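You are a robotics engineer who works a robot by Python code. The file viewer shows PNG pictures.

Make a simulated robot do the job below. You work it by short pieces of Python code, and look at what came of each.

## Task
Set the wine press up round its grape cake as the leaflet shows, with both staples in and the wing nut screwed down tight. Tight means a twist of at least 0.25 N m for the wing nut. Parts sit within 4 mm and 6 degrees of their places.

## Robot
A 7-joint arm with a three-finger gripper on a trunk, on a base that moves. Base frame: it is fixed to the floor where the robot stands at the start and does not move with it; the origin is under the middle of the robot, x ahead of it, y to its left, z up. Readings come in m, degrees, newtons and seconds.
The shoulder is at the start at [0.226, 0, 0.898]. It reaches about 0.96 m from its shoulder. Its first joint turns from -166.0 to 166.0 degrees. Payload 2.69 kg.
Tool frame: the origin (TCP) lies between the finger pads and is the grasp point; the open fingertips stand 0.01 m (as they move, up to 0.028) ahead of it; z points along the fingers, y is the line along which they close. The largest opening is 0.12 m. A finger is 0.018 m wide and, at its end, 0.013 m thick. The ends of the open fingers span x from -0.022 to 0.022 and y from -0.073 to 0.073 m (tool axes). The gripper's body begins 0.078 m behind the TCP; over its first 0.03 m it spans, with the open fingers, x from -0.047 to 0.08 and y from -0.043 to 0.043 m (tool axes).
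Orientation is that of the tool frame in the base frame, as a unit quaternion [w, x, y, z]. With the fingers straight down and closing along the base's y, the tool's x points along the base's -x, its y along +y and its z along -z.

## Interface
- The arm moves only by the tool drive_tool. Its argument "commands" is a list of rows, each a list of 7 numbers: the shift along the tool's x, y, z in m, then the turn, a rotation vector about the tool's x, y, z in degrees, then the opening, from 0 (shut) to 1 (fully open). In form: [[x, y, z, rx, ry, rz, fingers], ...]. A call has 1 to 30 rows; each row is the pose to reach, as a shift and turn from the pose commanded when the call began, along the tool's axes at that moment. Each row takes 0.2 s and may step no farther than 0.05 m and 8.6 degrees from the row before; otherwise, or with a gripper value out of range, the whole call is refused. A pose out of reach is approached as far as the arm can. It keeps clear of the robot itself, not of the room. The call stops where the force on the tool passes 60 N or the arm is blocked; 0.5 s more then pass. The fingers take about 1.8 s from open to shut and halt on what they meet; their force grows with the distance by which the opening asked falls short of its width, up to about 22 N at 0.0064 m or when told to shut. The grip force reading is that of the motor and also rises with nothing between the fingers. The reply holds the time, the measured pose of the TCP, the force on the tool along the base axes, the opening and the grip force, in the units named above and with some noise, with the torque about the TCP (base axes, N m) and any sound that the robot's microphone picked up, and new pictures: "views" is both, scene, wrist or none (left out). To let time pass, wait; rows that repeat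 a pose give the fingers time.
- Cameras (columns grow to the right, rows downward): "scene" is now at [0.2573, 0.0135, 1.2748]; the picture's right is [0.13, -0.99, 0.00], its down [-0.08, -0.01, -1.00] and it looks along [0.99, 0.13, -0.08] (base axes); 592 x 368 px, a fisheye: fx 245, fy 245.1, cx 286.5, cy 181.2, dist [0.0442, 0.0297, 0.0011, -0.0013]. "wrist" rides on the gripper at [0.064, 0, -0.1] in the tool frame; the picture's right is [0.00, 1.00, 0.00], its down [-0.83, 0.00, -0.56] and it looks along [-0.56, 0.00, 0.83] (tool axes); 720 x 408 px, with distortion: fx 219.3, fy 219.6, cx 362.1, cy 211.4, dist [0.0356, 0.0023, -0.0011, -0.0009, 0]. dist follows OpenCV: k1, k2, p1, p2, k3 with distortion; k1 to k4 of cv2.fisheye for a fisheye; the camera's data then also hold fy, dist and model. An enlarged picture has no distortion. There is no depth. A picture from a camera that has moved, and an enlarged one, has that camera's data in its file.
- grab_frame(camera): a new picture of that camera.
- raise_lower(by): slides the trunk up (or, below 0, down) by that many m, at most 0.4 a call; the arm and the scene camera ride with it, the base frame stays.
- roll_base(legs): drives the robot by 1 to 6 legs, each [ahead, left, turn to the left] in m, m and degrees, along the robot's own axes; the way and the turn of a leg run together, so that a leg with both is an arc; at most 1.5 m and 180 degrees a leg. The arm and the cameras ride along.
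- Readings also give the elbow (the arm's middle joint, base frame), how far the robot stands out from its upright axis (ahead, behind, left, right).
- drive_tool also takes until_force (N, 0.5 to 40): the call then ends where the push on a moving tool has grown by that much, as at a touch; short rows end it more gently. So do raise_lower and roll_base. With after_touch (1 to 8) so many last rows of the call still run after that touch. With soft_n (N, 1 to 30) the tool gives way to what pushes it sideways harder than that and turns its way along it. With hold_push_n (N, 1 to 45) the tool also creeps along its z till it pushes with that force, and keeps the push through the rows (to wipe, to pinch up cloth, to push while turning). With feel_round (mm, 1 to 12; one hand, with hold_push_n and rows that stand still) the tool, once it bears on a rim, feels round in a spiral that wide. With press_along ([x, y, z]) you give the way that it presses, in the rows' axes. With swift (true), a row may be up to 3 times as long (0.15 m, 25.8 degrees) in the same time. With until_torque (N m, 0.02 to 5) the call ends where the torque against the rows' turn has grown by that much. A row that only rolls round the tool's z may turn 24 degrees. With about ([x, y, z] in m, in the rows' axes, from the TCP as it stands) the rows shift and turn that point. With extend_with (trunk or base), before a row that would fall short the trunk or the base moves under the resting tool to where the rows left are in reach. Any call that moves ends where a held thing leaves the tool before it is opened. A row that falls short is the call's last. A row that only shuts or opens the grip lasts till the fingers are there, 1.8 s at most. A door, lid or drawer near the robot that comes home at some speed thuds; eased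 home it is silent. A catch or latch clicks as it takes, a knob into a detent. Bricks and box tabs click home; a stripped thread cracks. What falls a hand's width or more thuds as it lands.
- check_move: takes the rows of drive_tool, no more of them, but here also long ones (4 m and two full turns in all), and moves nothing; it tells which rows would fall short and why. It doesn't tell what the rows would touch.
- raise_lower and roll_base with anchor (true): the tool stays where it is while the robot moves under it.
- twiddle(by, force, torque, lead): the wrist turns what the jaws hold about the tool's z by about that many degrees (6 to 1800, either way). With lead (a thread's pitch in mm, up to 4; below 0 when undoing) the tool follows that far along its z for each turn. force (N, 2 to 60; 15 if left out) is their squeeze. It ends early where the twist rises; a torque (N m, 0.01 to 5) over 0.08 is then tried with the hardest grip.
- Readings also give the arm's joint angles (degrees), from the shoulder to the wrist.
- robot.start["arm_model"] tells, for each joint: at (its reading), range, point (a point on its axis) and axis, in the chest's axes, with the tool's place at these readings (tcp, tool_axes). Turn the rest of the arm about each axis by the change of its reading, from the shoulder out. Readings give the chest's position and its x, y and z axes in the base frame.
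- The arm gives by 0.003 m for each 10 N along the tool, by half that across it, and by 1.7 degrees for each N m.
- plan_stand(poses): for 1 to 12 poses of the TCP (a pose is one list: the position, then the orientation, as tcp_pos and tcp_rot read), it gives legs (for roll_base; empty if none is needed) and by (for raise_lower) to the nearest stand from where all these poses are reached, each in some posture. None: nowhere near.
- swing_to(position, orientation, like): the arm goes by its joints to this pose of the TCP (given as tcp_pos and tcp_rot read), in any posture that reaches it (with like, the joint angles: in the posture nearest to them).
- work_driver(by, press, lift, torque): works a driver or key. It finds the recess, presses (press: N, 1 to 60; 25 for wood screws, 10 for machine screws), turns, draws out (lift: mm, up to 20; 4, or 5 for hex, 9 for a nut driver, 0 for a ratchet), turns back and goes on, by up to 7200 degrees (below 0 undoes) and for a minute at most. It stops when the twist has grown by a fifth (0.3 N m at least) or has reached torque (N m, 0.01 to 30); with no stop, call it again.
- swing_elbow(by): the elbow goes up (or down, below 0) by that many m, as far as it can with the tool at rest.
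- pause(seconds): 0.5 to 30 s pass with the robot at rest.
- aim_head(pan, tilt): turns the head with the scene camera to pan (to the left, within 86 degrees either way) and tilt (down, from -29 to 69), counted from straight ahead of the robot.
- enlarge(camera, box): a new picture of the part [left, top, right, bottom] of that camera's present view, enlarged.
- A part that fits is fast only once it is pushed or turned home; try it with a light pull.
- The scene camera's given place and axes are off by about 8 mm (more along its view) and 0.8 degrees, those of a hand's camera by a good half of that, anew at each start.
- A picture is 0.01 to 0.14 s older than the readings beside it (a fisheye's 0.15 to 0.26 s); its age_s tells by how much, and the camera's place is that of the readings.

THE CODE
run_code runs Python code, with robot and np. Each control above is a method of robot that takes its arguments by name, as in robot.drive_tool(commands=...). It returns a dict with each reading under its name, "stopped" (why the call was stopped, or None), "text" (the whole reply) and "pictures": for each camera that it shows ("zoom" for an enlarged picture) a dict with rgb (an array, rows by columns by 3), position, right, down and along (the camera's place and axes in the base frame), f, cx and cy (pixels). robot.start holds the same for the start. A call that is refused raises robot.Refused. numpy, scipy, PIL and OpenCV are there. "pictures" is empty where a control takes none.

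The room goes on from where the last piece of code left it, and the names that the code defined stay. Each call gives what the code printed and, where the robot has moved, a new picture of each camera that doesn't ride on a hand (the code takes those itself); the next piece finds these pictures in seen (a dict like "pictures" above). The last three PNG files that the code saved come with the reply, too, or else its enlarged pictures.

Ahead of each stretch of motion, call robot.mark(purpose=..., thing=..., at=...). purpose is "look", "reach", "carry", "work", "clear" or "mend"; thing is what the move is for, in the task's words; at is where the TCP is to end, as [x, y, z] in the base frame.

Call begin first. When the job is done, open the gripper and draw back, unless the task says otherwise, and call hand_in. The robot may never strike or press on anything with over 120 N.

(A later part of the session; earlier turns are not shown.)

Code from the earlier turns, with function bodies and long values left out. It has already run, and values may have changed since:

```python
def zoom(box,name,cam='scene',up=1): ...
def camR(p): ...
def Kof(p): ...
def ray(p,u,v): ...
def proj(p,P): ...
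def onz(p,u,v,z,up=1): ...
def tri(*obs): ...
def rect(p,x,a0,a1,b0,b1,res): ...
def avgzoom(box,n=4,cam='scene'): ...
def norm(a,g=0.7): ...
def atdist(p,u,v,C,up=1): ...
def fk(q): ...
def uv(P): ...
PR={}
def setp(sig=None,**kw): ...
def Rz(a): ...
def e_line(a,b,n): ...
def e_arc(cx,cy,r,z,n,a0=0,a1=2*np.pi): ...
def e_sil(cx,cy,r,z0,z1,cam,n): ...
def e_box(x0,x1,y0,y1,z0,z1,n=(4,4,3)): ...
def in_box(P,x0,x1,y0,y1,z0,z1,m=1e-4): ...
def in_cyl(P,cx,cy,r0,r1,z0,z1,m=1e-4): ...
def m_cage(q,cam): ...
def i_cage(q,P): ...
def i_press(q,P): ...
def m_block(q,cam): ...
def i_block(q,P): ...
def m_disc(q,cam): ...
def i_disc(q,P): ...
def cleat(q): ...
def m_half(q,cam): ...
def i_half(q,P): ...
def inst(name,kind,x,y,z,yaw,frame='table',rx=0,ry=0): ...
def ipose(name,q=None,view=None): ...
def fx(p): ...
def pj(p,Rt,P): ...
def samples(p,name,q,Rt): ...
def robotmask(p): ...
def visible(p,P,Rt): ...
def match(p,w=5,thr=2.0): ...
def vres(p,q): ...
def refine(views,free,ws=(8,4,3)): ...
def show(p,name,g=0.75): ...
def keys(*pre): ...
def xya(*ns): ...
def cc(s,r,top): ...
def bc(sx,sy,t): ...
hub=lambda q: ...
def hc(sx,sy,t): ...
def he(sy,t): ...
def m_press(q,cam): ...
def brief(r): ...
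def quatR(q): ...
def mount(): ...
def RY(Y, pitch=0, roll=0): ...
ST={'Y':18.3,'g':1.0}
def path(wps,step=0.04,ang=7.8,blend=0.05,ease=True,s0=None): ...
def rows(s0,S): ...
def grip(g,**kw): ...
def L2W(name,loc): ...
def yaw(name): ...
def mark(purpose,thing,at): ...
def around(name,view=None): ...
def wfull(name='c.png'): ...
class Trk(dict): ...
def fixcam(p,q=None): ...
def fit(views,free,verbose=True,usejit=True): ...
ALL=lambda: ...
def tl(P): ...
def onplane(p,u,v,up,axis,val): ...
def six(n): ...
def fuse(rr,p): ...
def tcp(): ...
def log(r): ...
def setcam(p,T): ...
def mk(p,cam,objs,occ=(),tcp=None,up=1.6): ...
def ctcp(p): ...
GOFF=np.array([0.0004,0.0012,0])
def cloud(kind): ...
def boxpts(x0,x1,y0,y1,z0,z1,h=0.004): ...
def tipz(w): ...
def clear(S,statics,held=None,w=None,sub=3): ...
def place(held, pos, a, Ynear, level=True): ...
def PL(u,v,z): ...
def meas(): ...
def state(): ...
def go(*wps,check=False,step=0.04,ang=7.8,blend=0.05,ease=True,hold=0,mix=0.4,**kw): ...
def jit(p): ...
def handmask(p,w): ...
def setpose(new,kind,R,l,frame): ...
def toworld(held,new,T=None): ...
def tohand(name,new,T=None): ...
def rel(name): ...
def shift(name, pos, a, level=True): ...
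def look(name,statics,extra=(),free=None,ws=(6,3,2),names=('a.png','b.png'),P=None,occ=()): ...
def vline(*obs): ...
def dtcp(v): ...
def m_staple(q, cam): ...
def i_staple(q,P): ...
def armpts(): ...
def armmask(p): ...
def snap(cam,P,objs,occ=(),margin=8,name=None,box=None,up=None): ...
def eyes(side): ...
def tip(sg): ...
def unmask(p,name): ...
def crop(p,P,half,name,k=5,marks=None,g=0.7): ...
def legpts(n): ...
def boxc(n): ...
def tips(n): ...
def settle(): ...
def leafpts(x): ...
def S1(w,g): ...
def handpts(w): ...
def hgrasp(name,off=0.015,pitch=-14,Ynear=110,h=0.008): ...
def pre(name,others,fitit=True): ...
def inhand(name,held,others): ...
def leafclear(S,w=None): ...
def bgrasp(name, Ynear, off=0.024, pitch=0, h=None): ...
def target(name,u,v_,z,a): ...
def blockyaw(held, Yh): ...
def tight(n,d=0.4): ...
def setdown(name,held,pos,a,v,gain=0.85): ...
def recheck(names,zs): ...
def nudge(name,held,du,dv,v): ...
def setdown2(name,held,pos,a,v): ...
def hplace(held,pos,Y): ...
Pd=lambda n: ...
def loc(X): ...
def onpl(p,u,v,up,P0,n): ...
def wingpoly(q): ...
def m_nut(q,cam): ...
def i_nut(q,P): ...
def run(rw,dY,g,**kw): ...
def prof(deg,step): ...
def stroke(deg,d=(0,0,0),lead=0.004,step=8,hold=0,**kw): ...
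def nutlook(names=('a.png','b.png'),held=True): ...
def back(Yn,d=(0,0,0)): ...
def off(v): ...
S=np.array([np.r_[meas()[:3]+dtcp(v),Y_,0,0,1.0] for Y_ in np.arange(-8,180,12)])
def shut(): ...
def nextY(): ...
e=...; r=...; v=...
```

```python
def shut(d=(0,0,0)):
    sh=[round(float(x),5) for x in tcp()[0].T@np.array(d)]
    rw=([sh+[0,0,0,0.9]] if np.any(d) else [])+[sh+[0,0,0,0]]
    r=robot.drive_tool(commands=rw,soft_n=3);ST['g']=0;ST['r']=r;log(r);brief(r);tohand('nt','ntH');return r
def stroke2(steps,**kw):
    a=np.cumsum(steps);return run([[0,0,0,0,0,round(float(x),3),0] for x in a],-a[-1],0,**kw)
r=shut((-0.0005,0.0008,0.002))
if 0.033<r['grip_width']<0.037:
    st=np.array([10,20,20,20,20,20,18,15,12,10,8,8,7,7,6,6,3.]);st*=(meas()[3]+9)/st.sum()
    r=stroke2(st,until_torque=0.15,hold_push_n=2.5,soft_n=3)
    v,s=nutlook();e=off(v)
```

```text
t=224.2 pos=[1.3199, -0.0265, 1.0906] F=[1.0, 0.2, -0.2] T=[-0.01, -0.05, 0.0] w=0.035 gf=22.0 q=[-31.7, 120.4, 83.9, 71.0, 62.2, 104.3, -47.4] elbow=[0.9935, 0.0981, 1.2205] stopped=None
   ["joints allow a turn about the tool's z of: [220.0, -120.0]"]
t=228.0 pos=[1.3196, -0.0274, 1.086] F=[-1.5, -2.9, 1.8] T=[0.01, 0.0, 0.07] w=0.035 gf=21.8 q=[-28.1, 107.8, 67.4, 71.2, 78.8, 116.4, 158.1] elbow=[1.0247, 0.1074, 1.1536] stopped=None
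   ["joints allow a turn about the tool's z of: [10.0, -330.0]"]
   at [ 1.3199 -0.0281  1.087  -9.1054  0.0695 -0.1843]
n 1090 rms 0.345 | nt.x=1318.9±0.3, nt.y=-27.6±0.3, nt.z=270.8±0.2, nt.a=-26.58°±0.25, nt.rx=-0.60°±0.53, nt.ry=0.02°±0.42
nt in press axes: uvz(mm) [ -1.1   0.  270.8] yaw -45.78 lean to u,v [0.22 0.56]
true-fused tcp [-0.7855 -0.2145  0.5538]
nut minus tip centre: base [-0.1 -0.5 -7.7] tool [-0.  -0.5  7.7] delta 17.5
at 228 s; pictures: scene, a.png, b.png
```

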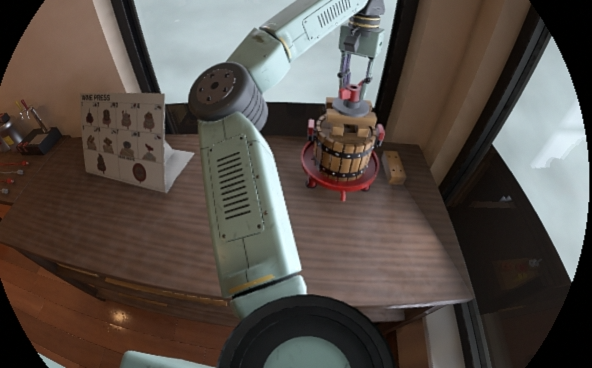

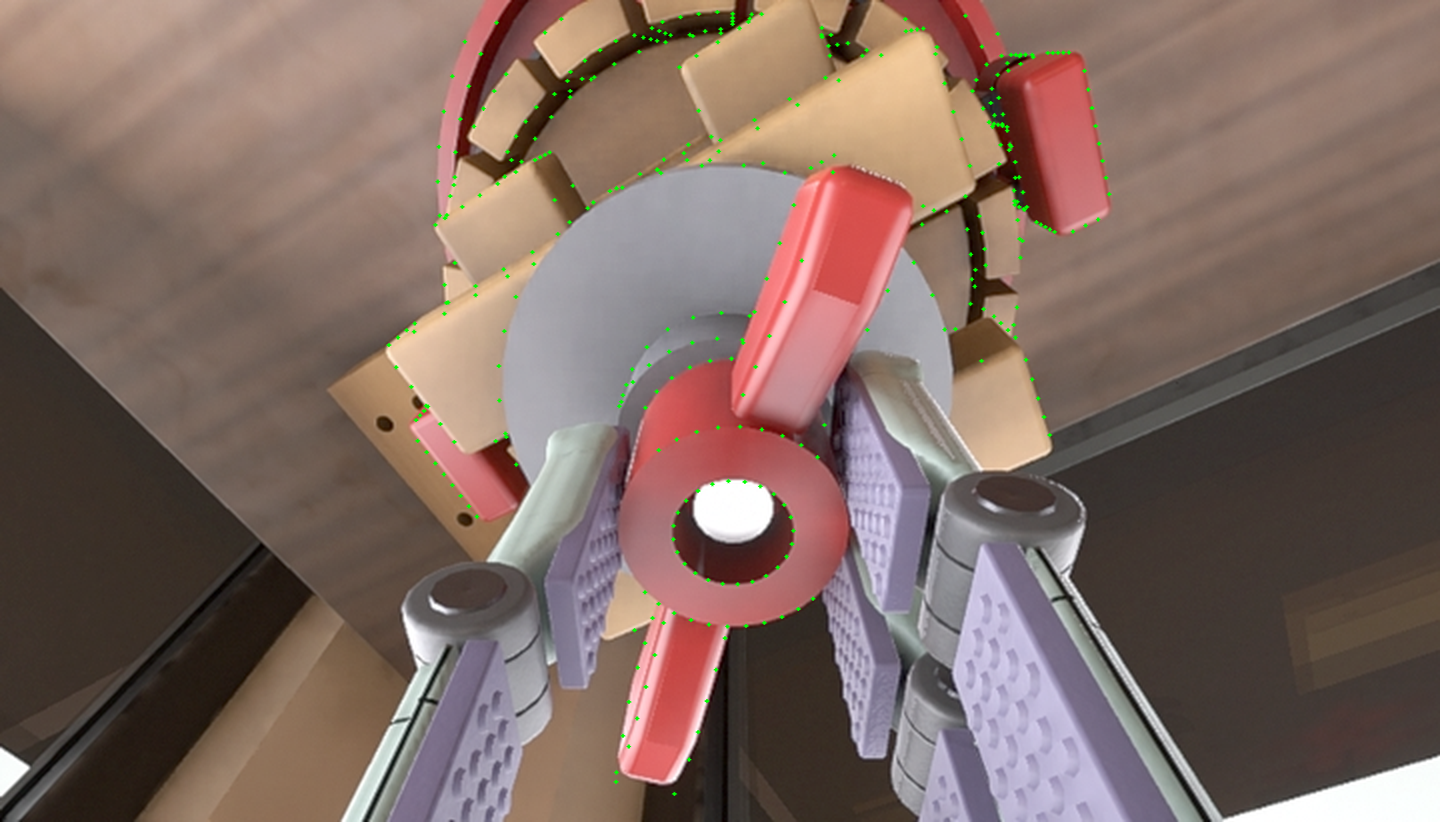

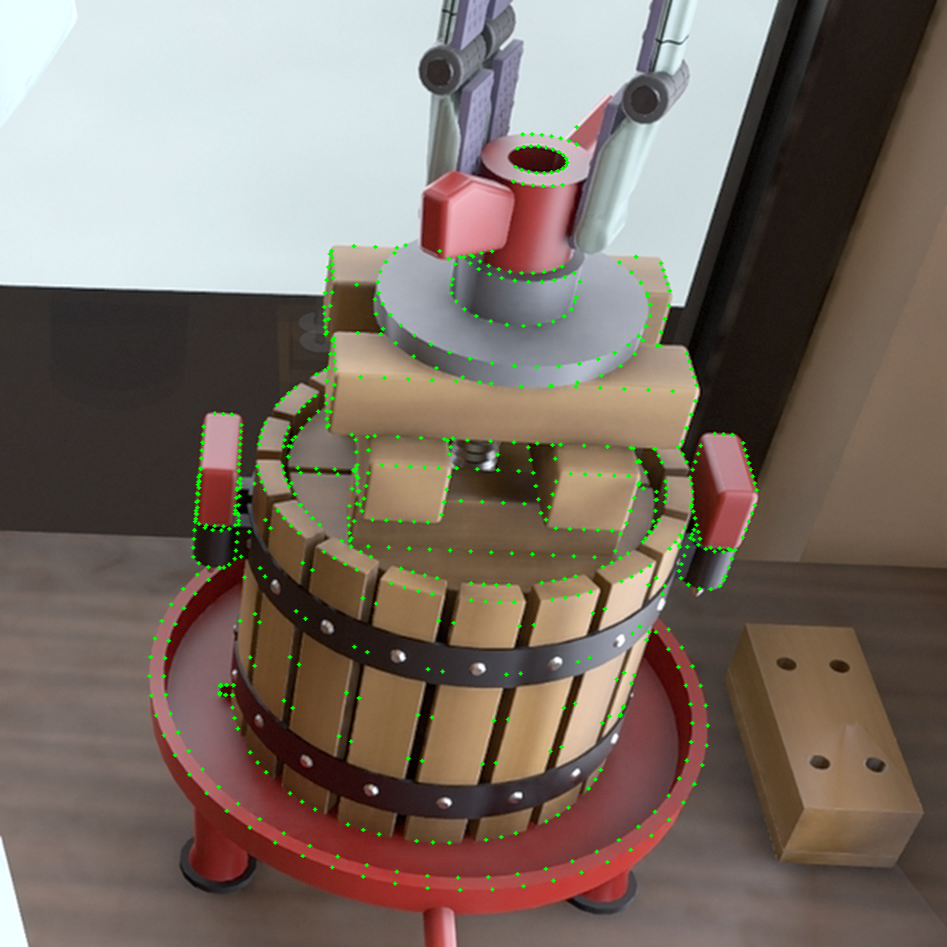

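```python
back(nextY());v,s=nutlook(held=False,names=None);e=off(v)
if np.hypot(*e[:2])<0.002:
    r=shut((0,0,0.002) if -e[2]<0.0075 else (0,0,0))
    if 0.033<r['grip_width']<0.037:
        r=stroke2([4]+[7]*29,until_torque=0.15,hold_push_n=2.5,soft_n=3)
        v,s=nutlook();e=off(v)
```

```text
t=233.1 pos=[1.3209, -0.0268, 1.0874] F=[0.3, -0.4, -0.6] T=[0.0, 0.0, -0.01] w=0.1201 gf=0.1 q=[-31.7, 122.3, 87.2, 71.0, 59.5, 102.3, -164.3] elbow=[0.9897, 0.0953, 1.2285] stopped=None
   ["joints allow a turn about the tool's z of: [340.0, 0.0]"]
   at [  1.3217  -0.0267   1.0865 319.1425  -0.1524  -0.2545]
n 1163 rms 0.343 | nt.x=1317.3±0.4, nt.y=-27.8±0.2, nt.z=271.4±0.2, nt.a=-25.53°±0.27, nt.rx=-0.29°±0.45, nt.ry=0.28°±0.38
nt in press axes: uvz(mm) [ -2.7   0.4 271.4] yaw -44.73 lean to u,v [0.36 0.18]
true-fused tcp [-2.1583 -1.3437  0.2341]
nut minus tip centre: base [-2.7 -0.8 -6.3] tool [ 1.6 -2.3  6.3] delta -15.3
at 233 s; pictures: scene, 1845_zoom.png, 1860_zoom.png
```

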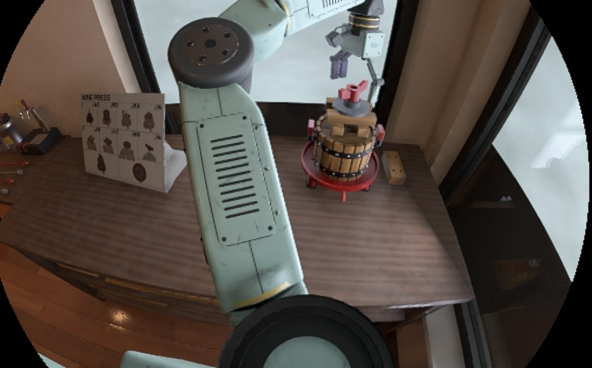

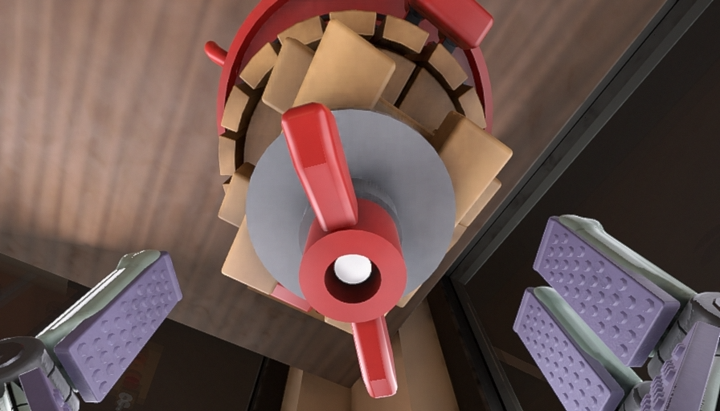

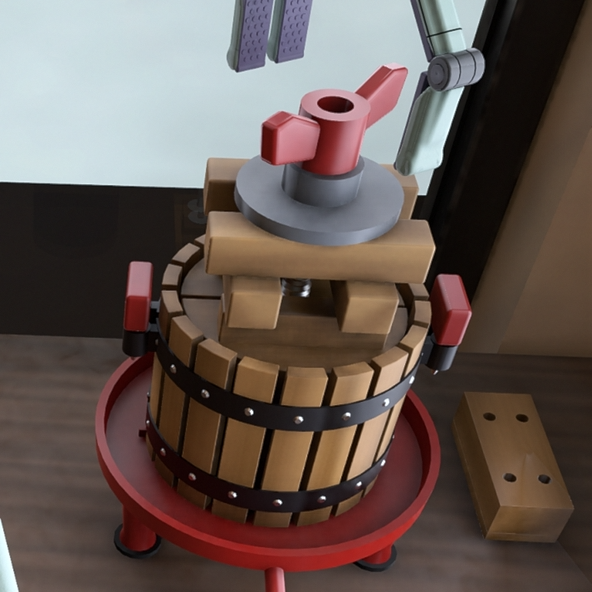

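```python
for k in range(2):
    setp(**{'nt.x':1.3191,'nt.y':-0.0273,'nt.z':0.2706,'nt.rx':0,'nt.ry':0})
    v,s=nutlook(held=False);e=off(v)
    print([round(PR[jit(s)+f't{i}']*1e3,2) for i in range(3)],[round(np.degrees(PR[jit(s)+f'r{i}']),3) for i in range(3)])
```

```text
n 1210 rms 0.33 | nt.x=1319.0±0.3, nt.y=-27.3±0.2, nt.z=270.6±0.2, nt.a=-26.54°±0.25, nt.rx=0.02°±0.37, nt.ry=0.07°±0.35
nt in press axes: uvz(mm) [ -0.9   0.2 270.6] yaw -45.74 lean to u,v [ 0.06 -0.04]
true-fused tcp [-2.1424 -1.3891  0.3845]
nut minus tip centre: base [-1.  -0.3 -7.3] tool [ 0.6 -0.8  7.3] delta -14.3
[np.float64(0.1), np.float64(0.24), np.float64(0.11)] [np.float64(-0.004), np.float64(0.004), np.float64(0.03)]
n 1209 rms 0.33 | nt.x=1319.0±0.3, nt.y=-27.3±0.2, nt.z=270.6±0.2, nt.a=-26.54°±0.24, nt.rx=0.02°±0.37, nt.ry=0.07°±0.35
nt in press axes: uvz(mm) [ -0.9   0.2 270.6] yaw -45.74 lean to u,v [ 0.06 -0.04]
true-fused tcp [-2.1426 -1.3923  0.3837]
nut minus tip centre: base [-1.  -0.3 -7.3] tool [ 0.6 -0.8  7.3] delta -14.3
[np.float64(0.1), np.float64(0.24), np.float64(0.11)] [np.float64(-0.004), np.float64(0.004), np.float64(0.03)]
at 233 s; pictures: a.png, b.png
```

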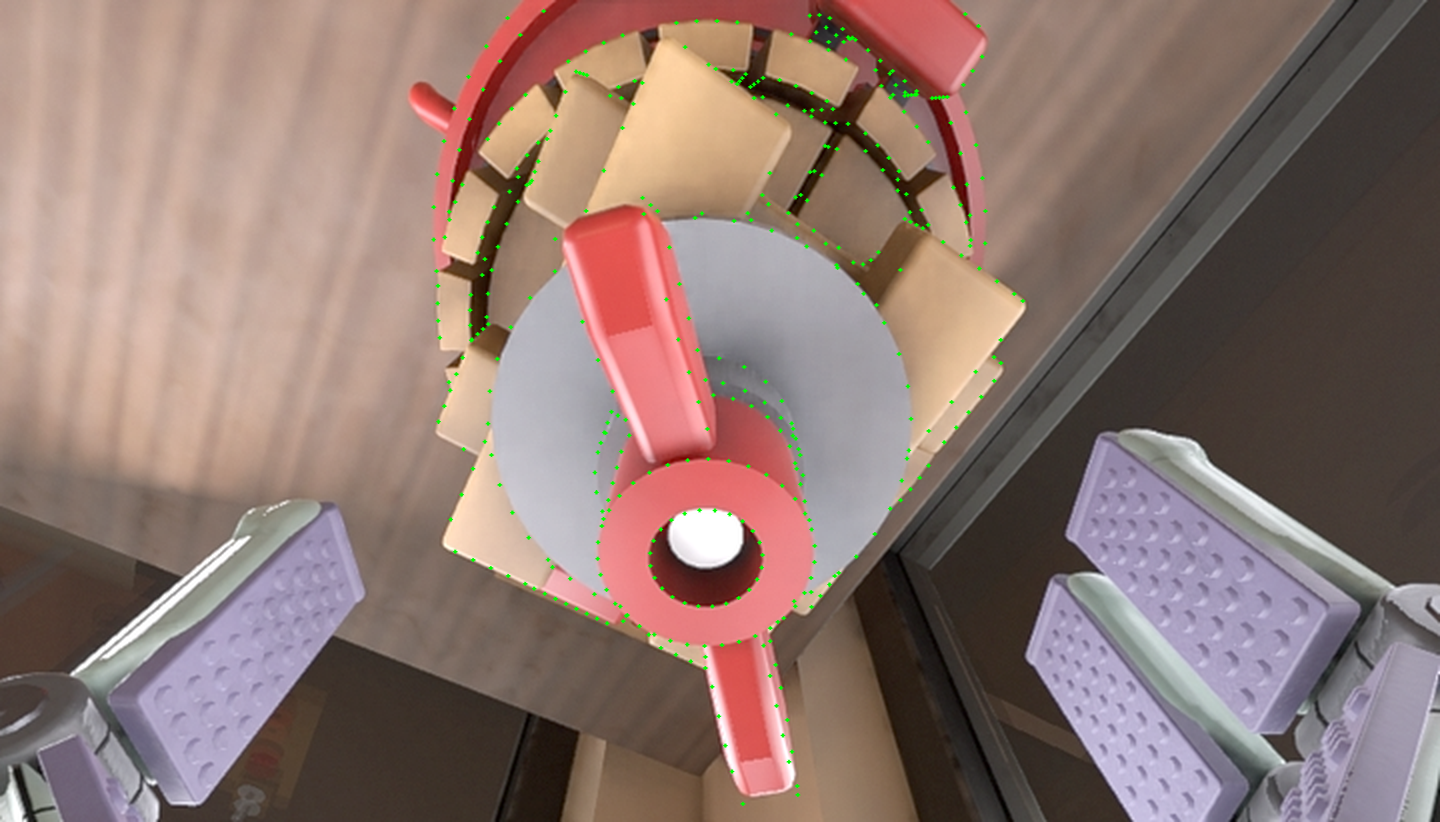

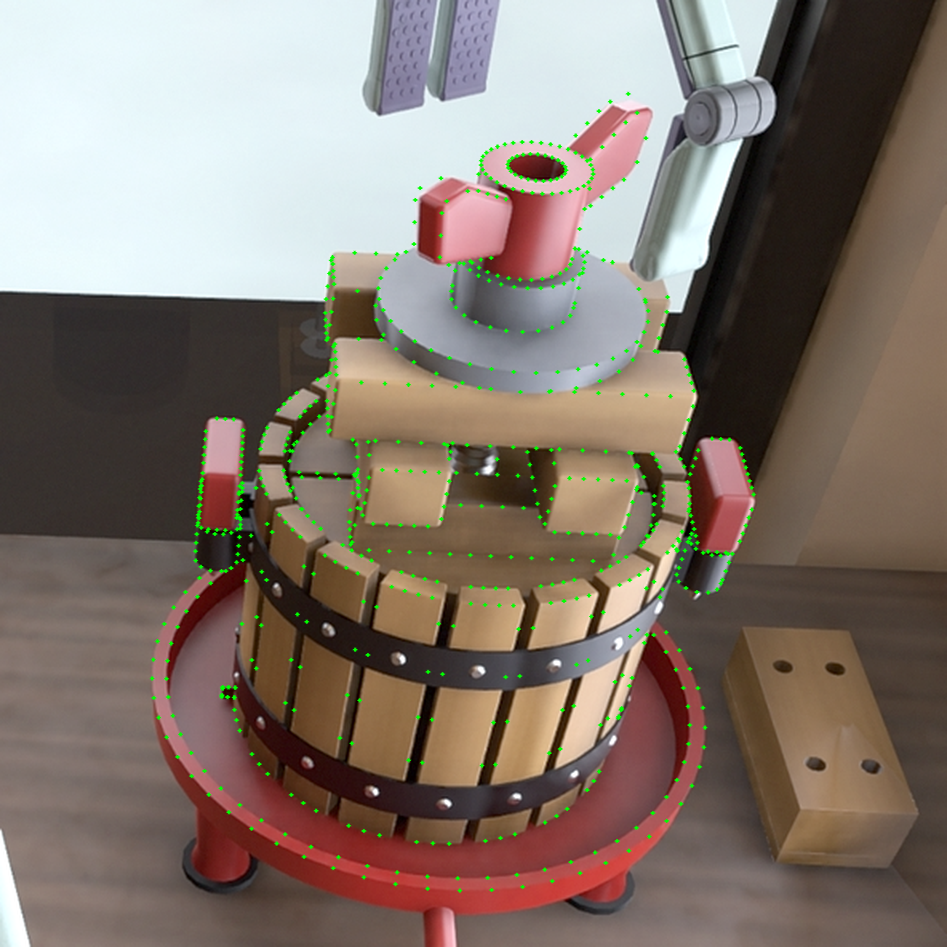

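```python
r=shut((-0.0005,0,0.0015))
if 0.033<r['grip_width']<0.037:
    r=stroke2([4]+[7]*29,until_torque=0.15,hold_push_n=2.5,soft_n=3)
    v,s=nutlook();e=off(v)
```

```text
t=234.6 pos=[1.3207, -0.027, 1.0874] F=[-1.6, -2.2, -0.2] T=[-0.02, 0.03, 0.03] w=0.0346 gf=21.6 q=[-31.8, 122.5, 87.0, 71.0, 59.2, 102.4, -164.4] elbow=[0.9924, 0.0955, 1.2294] stopped=None
   ["joints allow a turn about the tool's z of: [340.0, 0.0]"]
t=238.1 pos=[1.3195, -0.0263, 1.0871] F=[1.1, 1.3, 1.3] T=[0.08, 0.01, -0.08] w=0.0346 gf=21.5 q=[-30.7, 115.5, 77.8, 71.0, 68.4, 108.9, -76.7] elbow=[1.0103, 0.1039, 1.1931] stopped=stopped in row 15: the torque grew by the amount asked; the commanded pose is now the measured one
   ["joints allow a turn about the tool's z of: [250.0, -100.0]", 'stopped in row 15: the torque grew by the amount asked; the commanded pose is now the measured one']
   at [  1.3202  -0.0262   1.0872 228.3456  -0.307   -0.126 ]
n 1022 rms 0.334 | nt.x=1319.6±0.3, nt.y=-27.2±0.4, nt.z=269.4±0.3, nt.a=-115.28°±0.33, nt.rx=-0.31°±0.61, nt.ry=-0.17°±0.54
nt in press axes: uvz(mm) [ -0.3   0.1 269.4] yaw -134.48 lean to u,v [-0.06  0.35]
true-fused tcp [-1.3556 -0.0512  0.8221]
nut minus tip centre: base [-0.3 -0.4 -9.5] tool [-0.5  0.   9.6] delta -16.4
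at 238 s; pictures: scene, a.png, b.png
```

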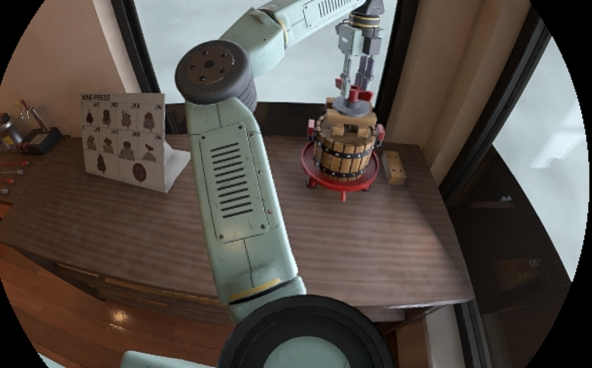

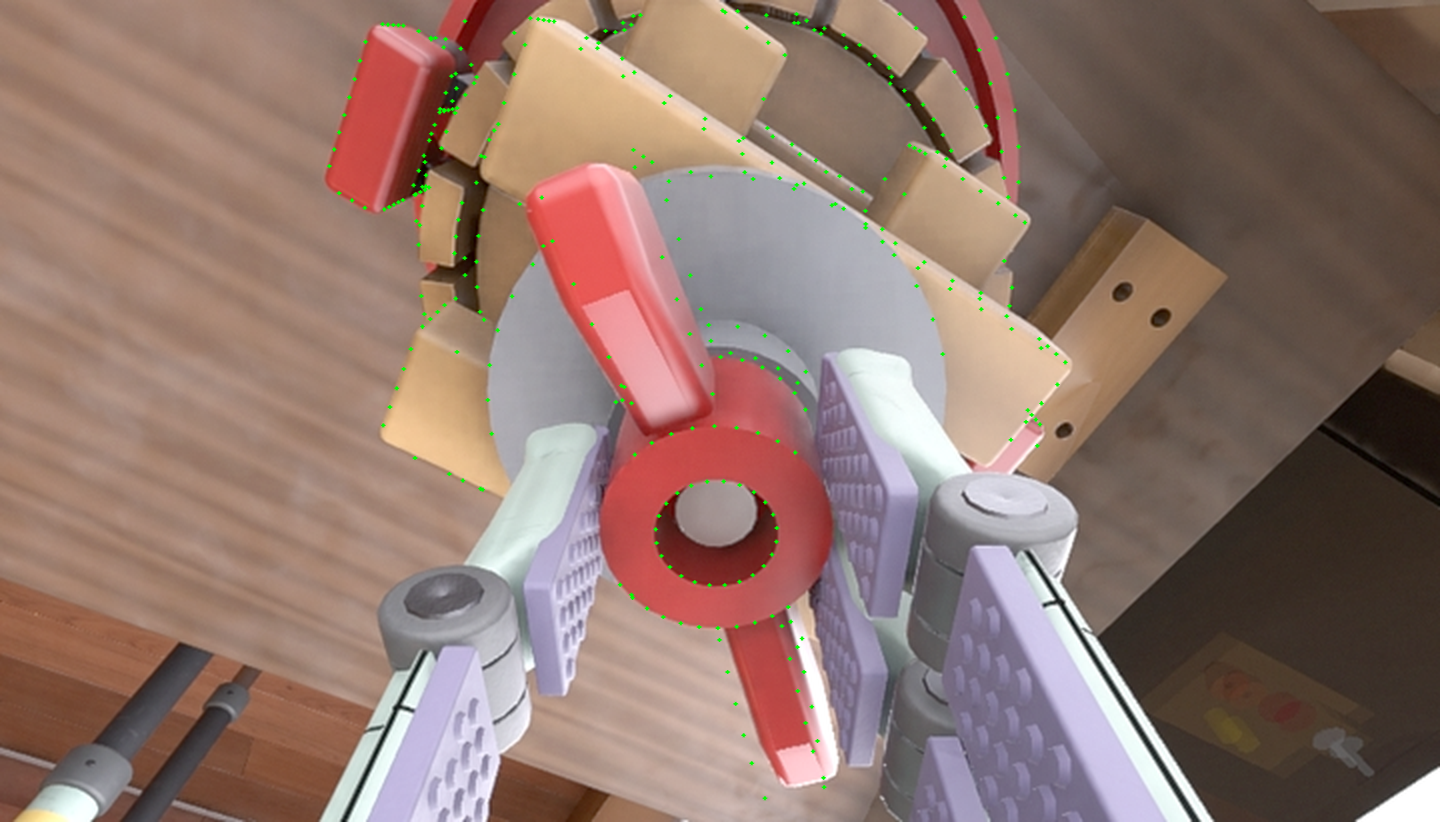

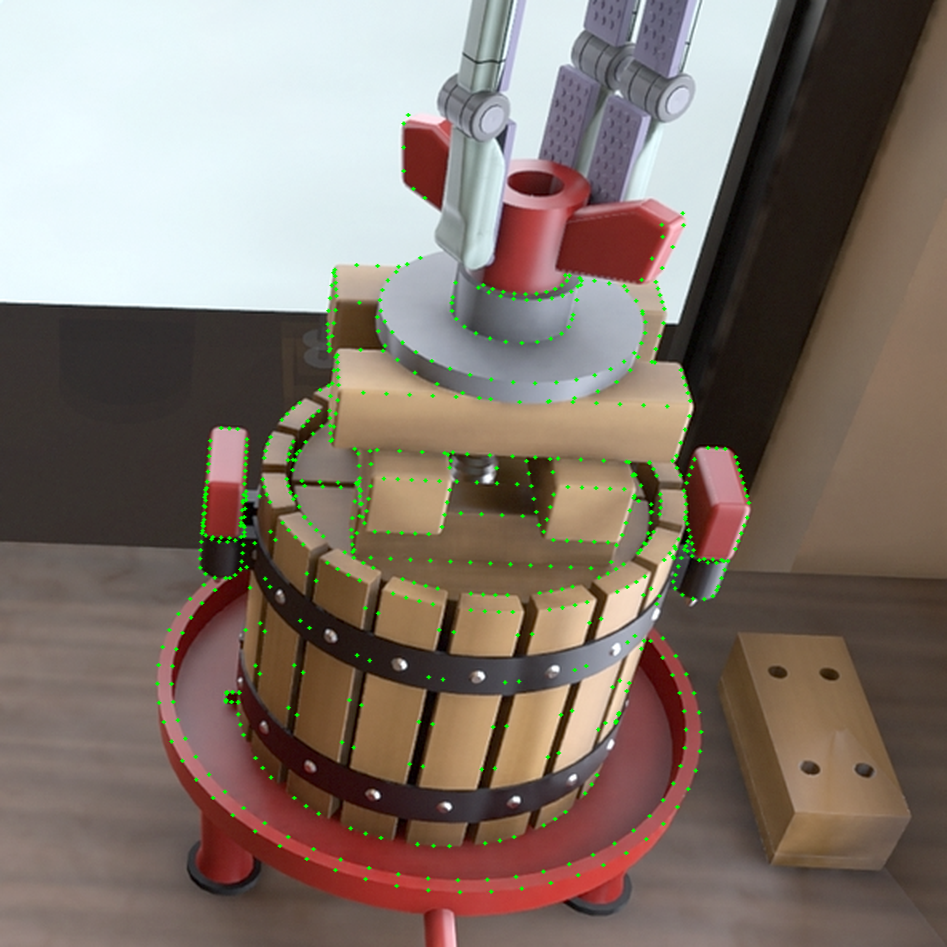

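```python
def nutang(a0,names=('a.png','b.png')):
    setp(**{'nt.x':1.3192,'nt.y':-0.0273,'nt.z':0.2696,'nt.rx':0,'nt.ry':0,'nt.a':np.radians(a0)})
    v,s=nutlook(names,held=False);off(v);return v,s
v,s=nutang(-112.5)
refine([v,s],xya('k1','k2','k3','k4','dp'),ws=(4,2));[rel(n) for n in('k1','k2','k3','k4','dp')]
vA,sA=v,s
```

```text
n 1051 rms 0.346 | nt.x=1319.3±0.3, nt.y=-27.5±0.3, nt.z=270.0±0.2, nt.a=-112.11°±0.24, nt.rx=-0.24°±0.46, nt.ry=-0.20°±0.45
nt in press axes: uvz(mm) [ -0.7   0.  270. ] yaw -131.31 lean to u,v [-0.12  0.29]
true-fused tcp [-1.7904 -0.3295  1.2013]
nut minus tip centre: base [-0.2 -0.4 -9.4] tool [-0.4  0.1  9.4] delta -19.5
n 1051 rms 0.32 | k1.x=1331.2±0.2, k1.y=-55.7±0.2, k1.a=19.67°±0.28, k2.x=1309.8±0.5, k2.y=2.8±0.3, k2.a=-160.92°±0.29, k3.x=1347.9±0.2, k3.y=-18.0±0.2, k3.a=109.37°±0.19, k4.x=1290.9±0.4, k4.y=-36.9±0.2, k4.a=108.94°±0.47, dp.x=1318.6±0.1, dp.y=-28.3±0.2, dp.a=0.64°±9.05
k1 in press axes: uvz(mm) [  1.3 -30.6 198.5] yaw 0.47 lean to u,v [0. 0.]
k2 in press axes: uvz(mm) [  0.3  31.8 198.5] yaw 179.88 lean to u,v [0. 0.]
k3 in press axes: uvz(mm) [ 29.5  -0.5 222.5] yaw 90.18 lean to u,v [0. 0.]
k4 in press axes: uvz(mm) [-30.6   0.4 222.5] yaw 89.74 lean to u,v [0. 0.]
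dp in press axes: uvz(mm) [ -1.7  -0.6 246.5] yaw -18.56 lean to u,v [0. 0.]
at 238 s; pictures: a.png, b.png
```

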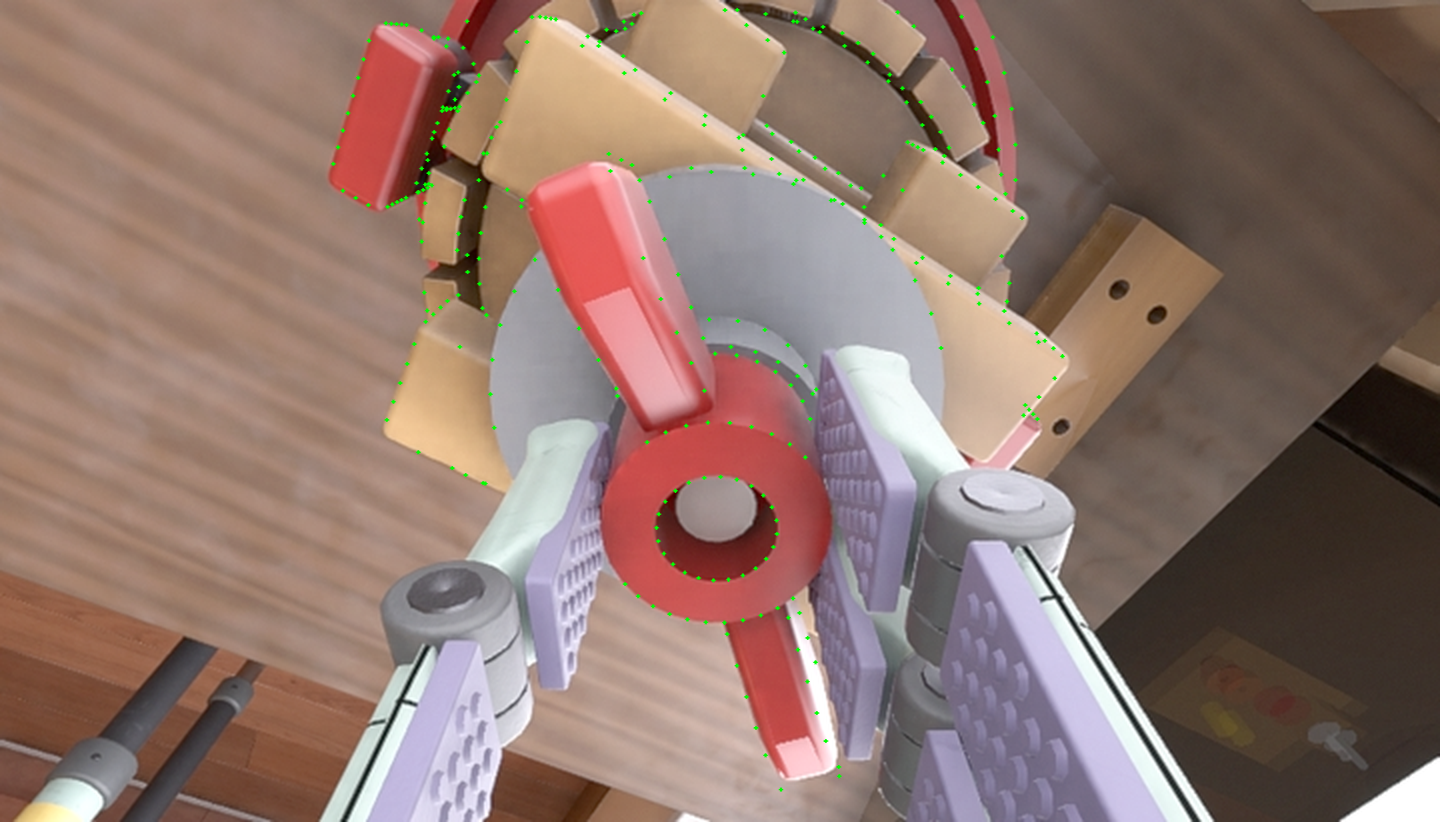

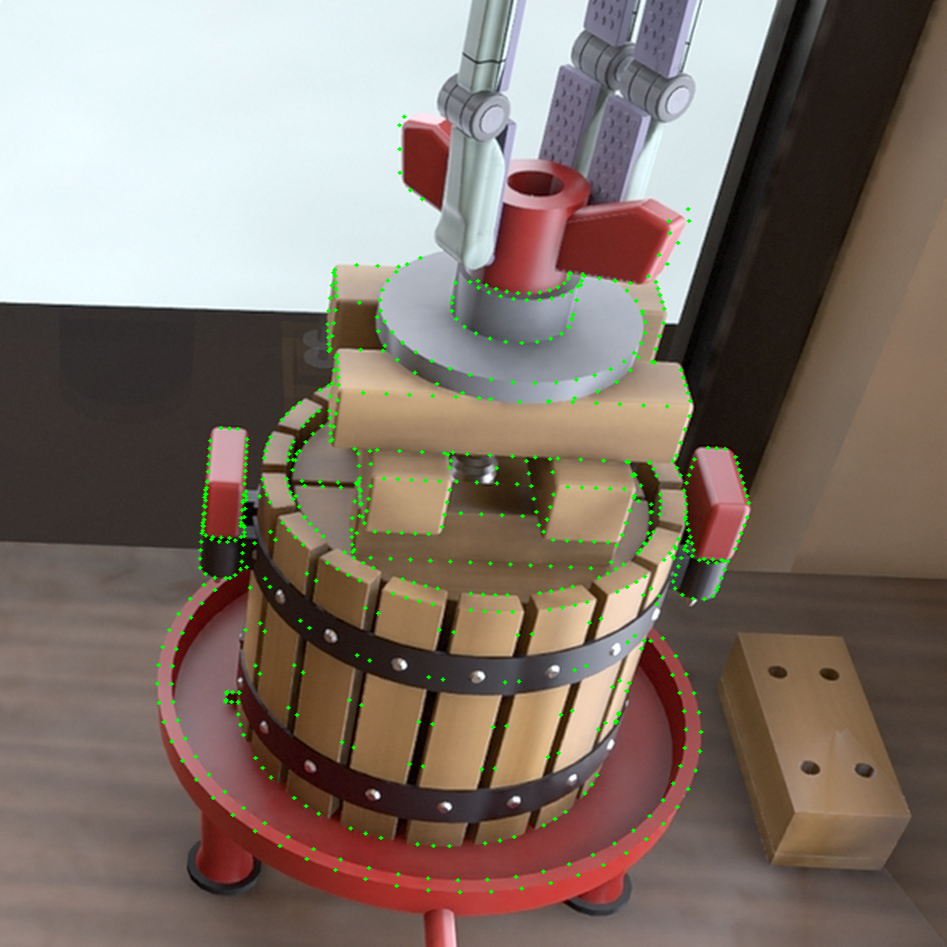

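```python
r=stroke2([0.7]*5,until_torque=0.6)
v,s=nutang(-113)
```

```text
t=239.4 pos=[1.3195, -0.0263, 1.0871] F=[0.7, -1.4, -0.6] T=[-0.01, -0.02, 0.19] w=0.0346 gf=21.6 q=[-30.6, 115.3, 77.6, 71.0, 68.6, 109.0, -74.0] elbow=[1.0103, 0.1039, 1.1931] stopped=None
   ["joints allow a turn about the tool's z of: [240.0, -100.0]"]
   at [  1.3203  -0.027    1.0872 225.536   -0.2971  -0.0699]
n 1047 rms 0.318 | nt.x=1319.4±0.3, nt.y=-27.5±0.3, nt.z=269.9±0.2, nt.a=-114.77°±0.25, nt.rx=-0.27°±0.45, nt.ry=-0.12°±0.45
nt in press axes: uvz(mm) [ -0.6  -0.1 269.9] yaw -133.97 lean to u,v [-0.03  0.3 ]
true-fused tcp [-1.499   0.5201  1.2871]
nut minus tip centre: base [-0.4 -0.5 -9.6] tool [-0.6  0.1  9.6] delta -19.7
at 239 s; pictures: scene, a.png, b.png
```

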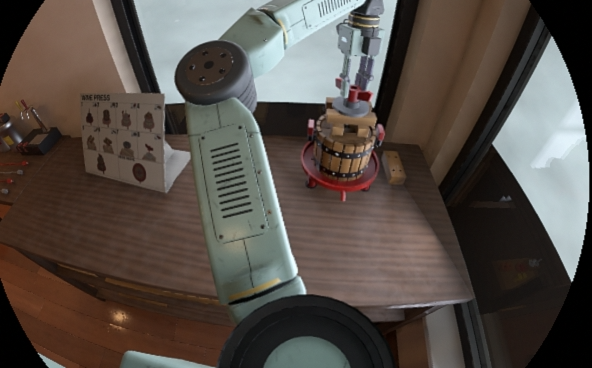

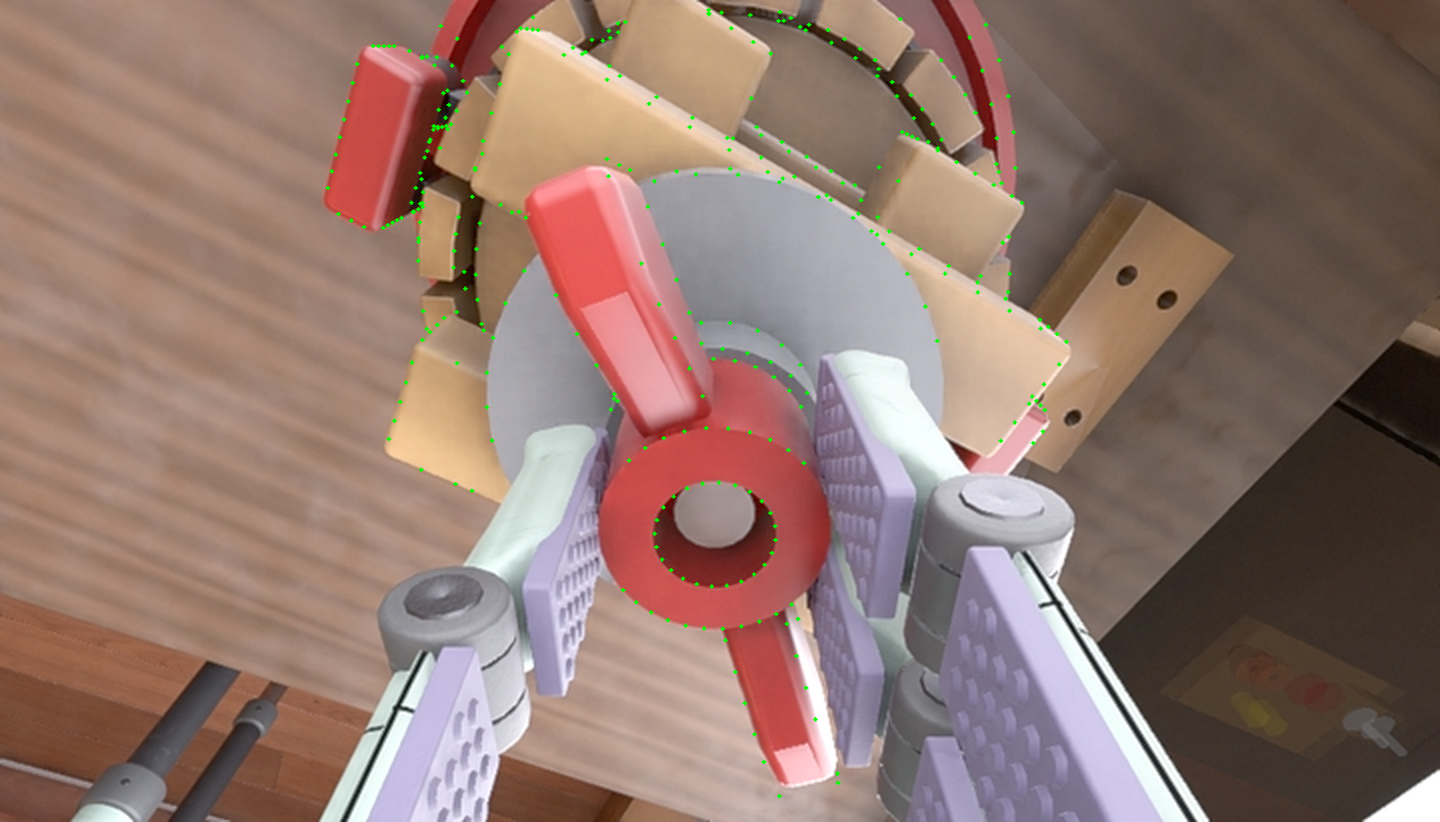

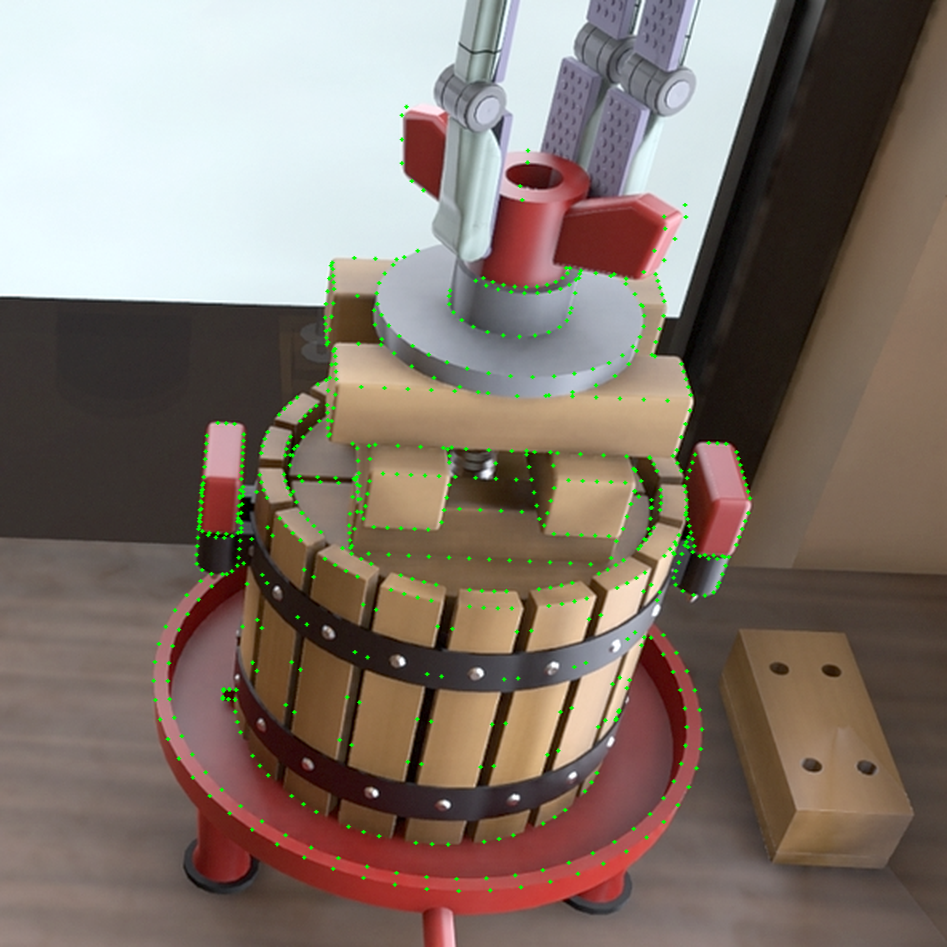

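```python
r=stroke2([1.5]*12,until_torque=0.3)
v,s=nutang(meas()[3]-360+21)
```

```text
t=242.3 pos=[1.3201, -0.0271, 1.0878] F=[0.5, 0.8, 0.3] T=[-0.02, 0.02, 0.04] w=0.0346 gf=22.0 q=[-30.4, 114.5, 76.5, 71.0, 69.8, 109.7, -61.2] elbow=[1.011, 0.1059, 1.1902] stopped=stopped in row 10: the torque grew by the amount asked; the commanded pose is now the measured one
   ["joints allow a turn about the tool's z of: [230.0, -110.0]", 'stopped in row 10: the torque grew by the amount asked; the commanded pose is now the measured one']
   at [  1.3209  -0.0268   1.0876 212.4432  -0.1395   0.0336]
n 1020 rms 0.327 | nt.x=1319.2±0.2, nt.y=-27.5±0.3, nt.z=269.7±0.2, nt.a=-122.52°±0.41, nt.rx=0.06°±0.60, nt.ry=0.11°±0.42
nt in press axes: uvz(mm) [ -0.7   0.  269.7] yaw -141.72 lean to u,v [ 0.09 -0.09]
true-fused tcp [-1.5388  0.4704  0.4086]
nut minus tip centre: base [-1.1 -0.3 -9.2] tool [-1.1 -0.3  9.2] delta -25.0
at 242 s; pictures: scene, a.png, b.png
```

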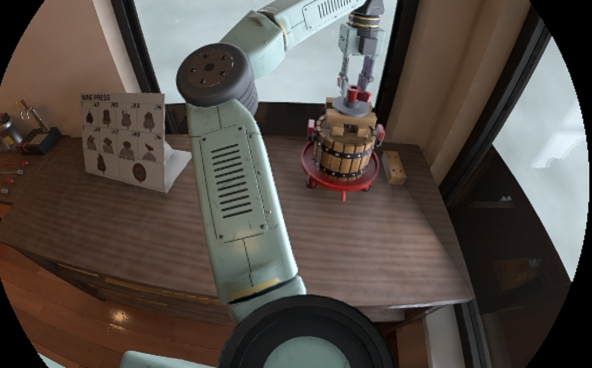

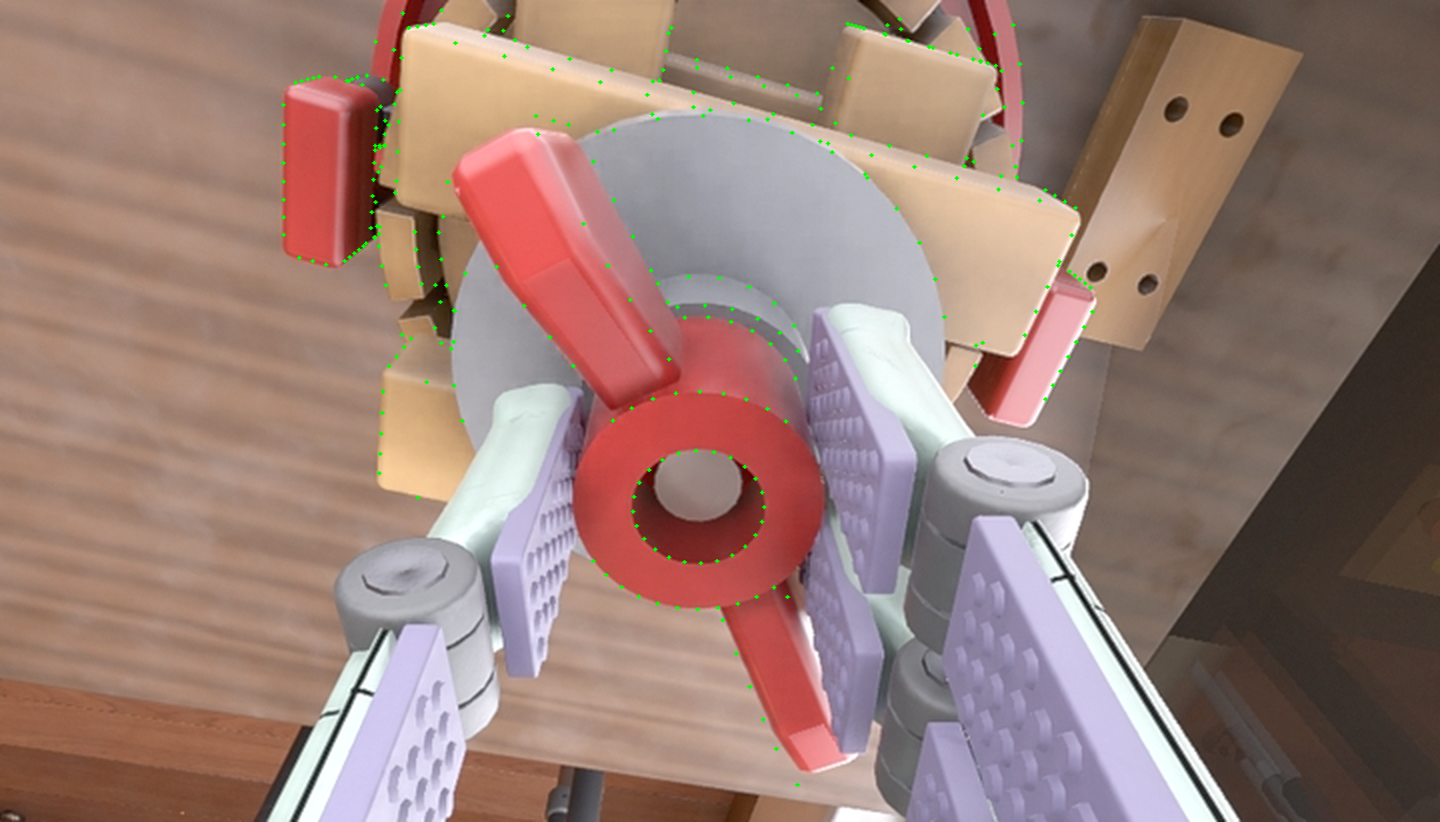

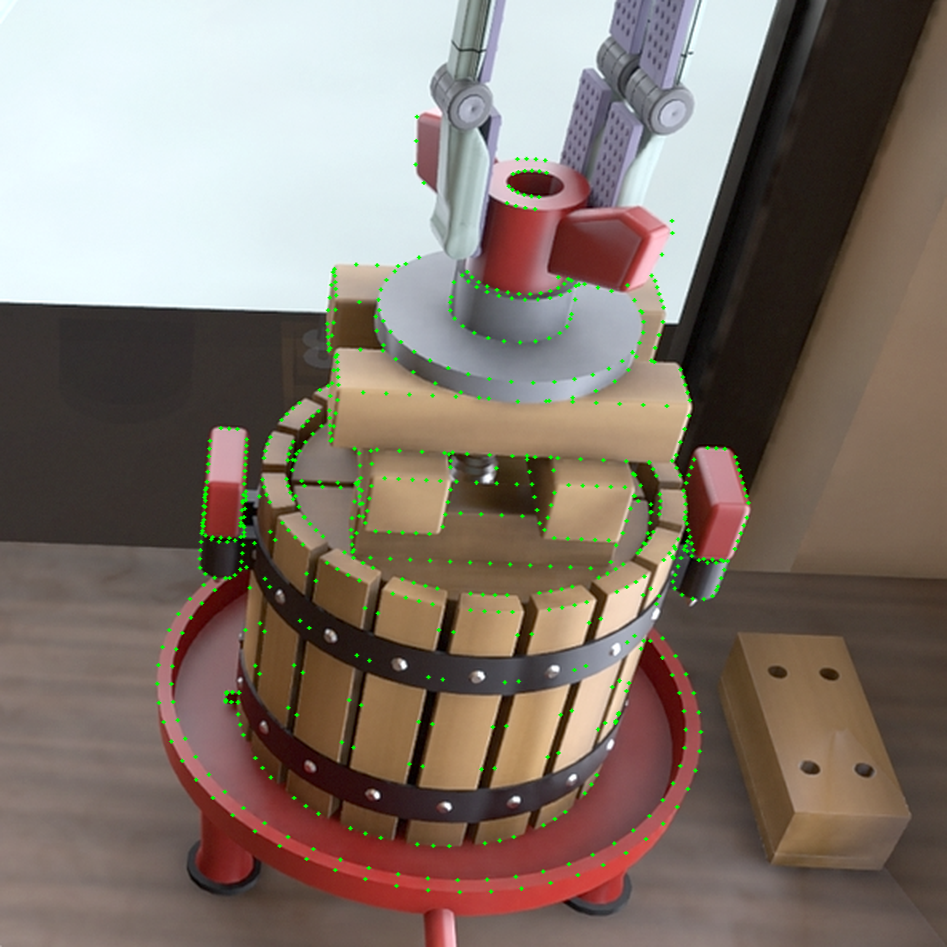

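```python
v,s=nutang(-120.5,None);v,s=nutang(yaw('nt'),None);a0=yaw('nt');z0=snap('scene',around('nt'),[],margin=10)
r=stroke2([0.5]*3,until_torque=0.6)
v,s=nutang(a0);print('nut moved',yaw('nt')-a0)
```

```text
n 1027 rms 0.327 | nt.x=1319.2±0.2, nt.y=-27.5±0.3, nt.z=269.7±0.2, nt.a=-121.98°±0.31, nt.rx=0.11°±0.54, nt.ry=0.23°±0.40
nt in press axes: uvz(mm) [ -0.8  -0.  269.7] yaw -141.18 lean to u,v [ 0.18 -0.18]
true-fused tcp [-1.5298  0.4648  0.4915]
nut minus tip centre: base [-1.2 -0.4 -9.3] tool [-1.2 -0.3  9.3] delta -25.6
n 1027 rms 0.328 | nt.x=1319.2±0.2, nt.y=-27.5±0.3, nt.z=269.7±0.2, nt.a=-122.00°±0.31, nt.rx=0.12°±0.54, nt.ry=0.23°±0.40
nt in press axes: uvz(mm) [ -0.8  -0.  269.7] yaw -141.2 lean to u,v [ 0.18 -0.19]
true-fused tcp [-1.5311  0.4638  0.4752]
nut minus tip centre: base [-1.2 -0.4 -9.3] tool [-1.2 -0.3  9.3] delta -25.6
t=243.3 pos=[1.3201, -0.0271, 1.0878] F=[1.5, 0.3, 0.7] T=[-0.04, -0.02, 0.47] w=0.0346 gf=22.1 q=[-30.5, 114.5, 76.5, 71.0, 69.8, 109.7, -60.8] elbow=[1.0098, 0.103, 1.1938] stopped=None
   ["joints allow a turn about the tool's z of: [230.0, -110.0]"]
   at [  1.3211  -0.0263   1.0874 212.0922  -0.1249  -0.0203]
n 1017 rms 0.331 | nt.x=1319.3±0.3, nt.y=-27.5±0.3, nt.z=269.7±0.2, nt.a=-120.90°±0.48, nt.rx=-0.06°±0.51, nt.ry=-0.08°±0.44
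nt in press axes: uvz(mm) [ -0.7  -0.  269.7] yaw -140.09 lean to u,v [-0.05  0.08]
true-fused tcp [-1.6365 -0.0635  0.6101]
nut minus tip centre: base [-1.2 -0.4 -9.3] tool [-1.2 -0.3  9.3] delta -27.0
nut moved 1.105952182172686
at 243 s; pictures: scene, a.png, b.png
```

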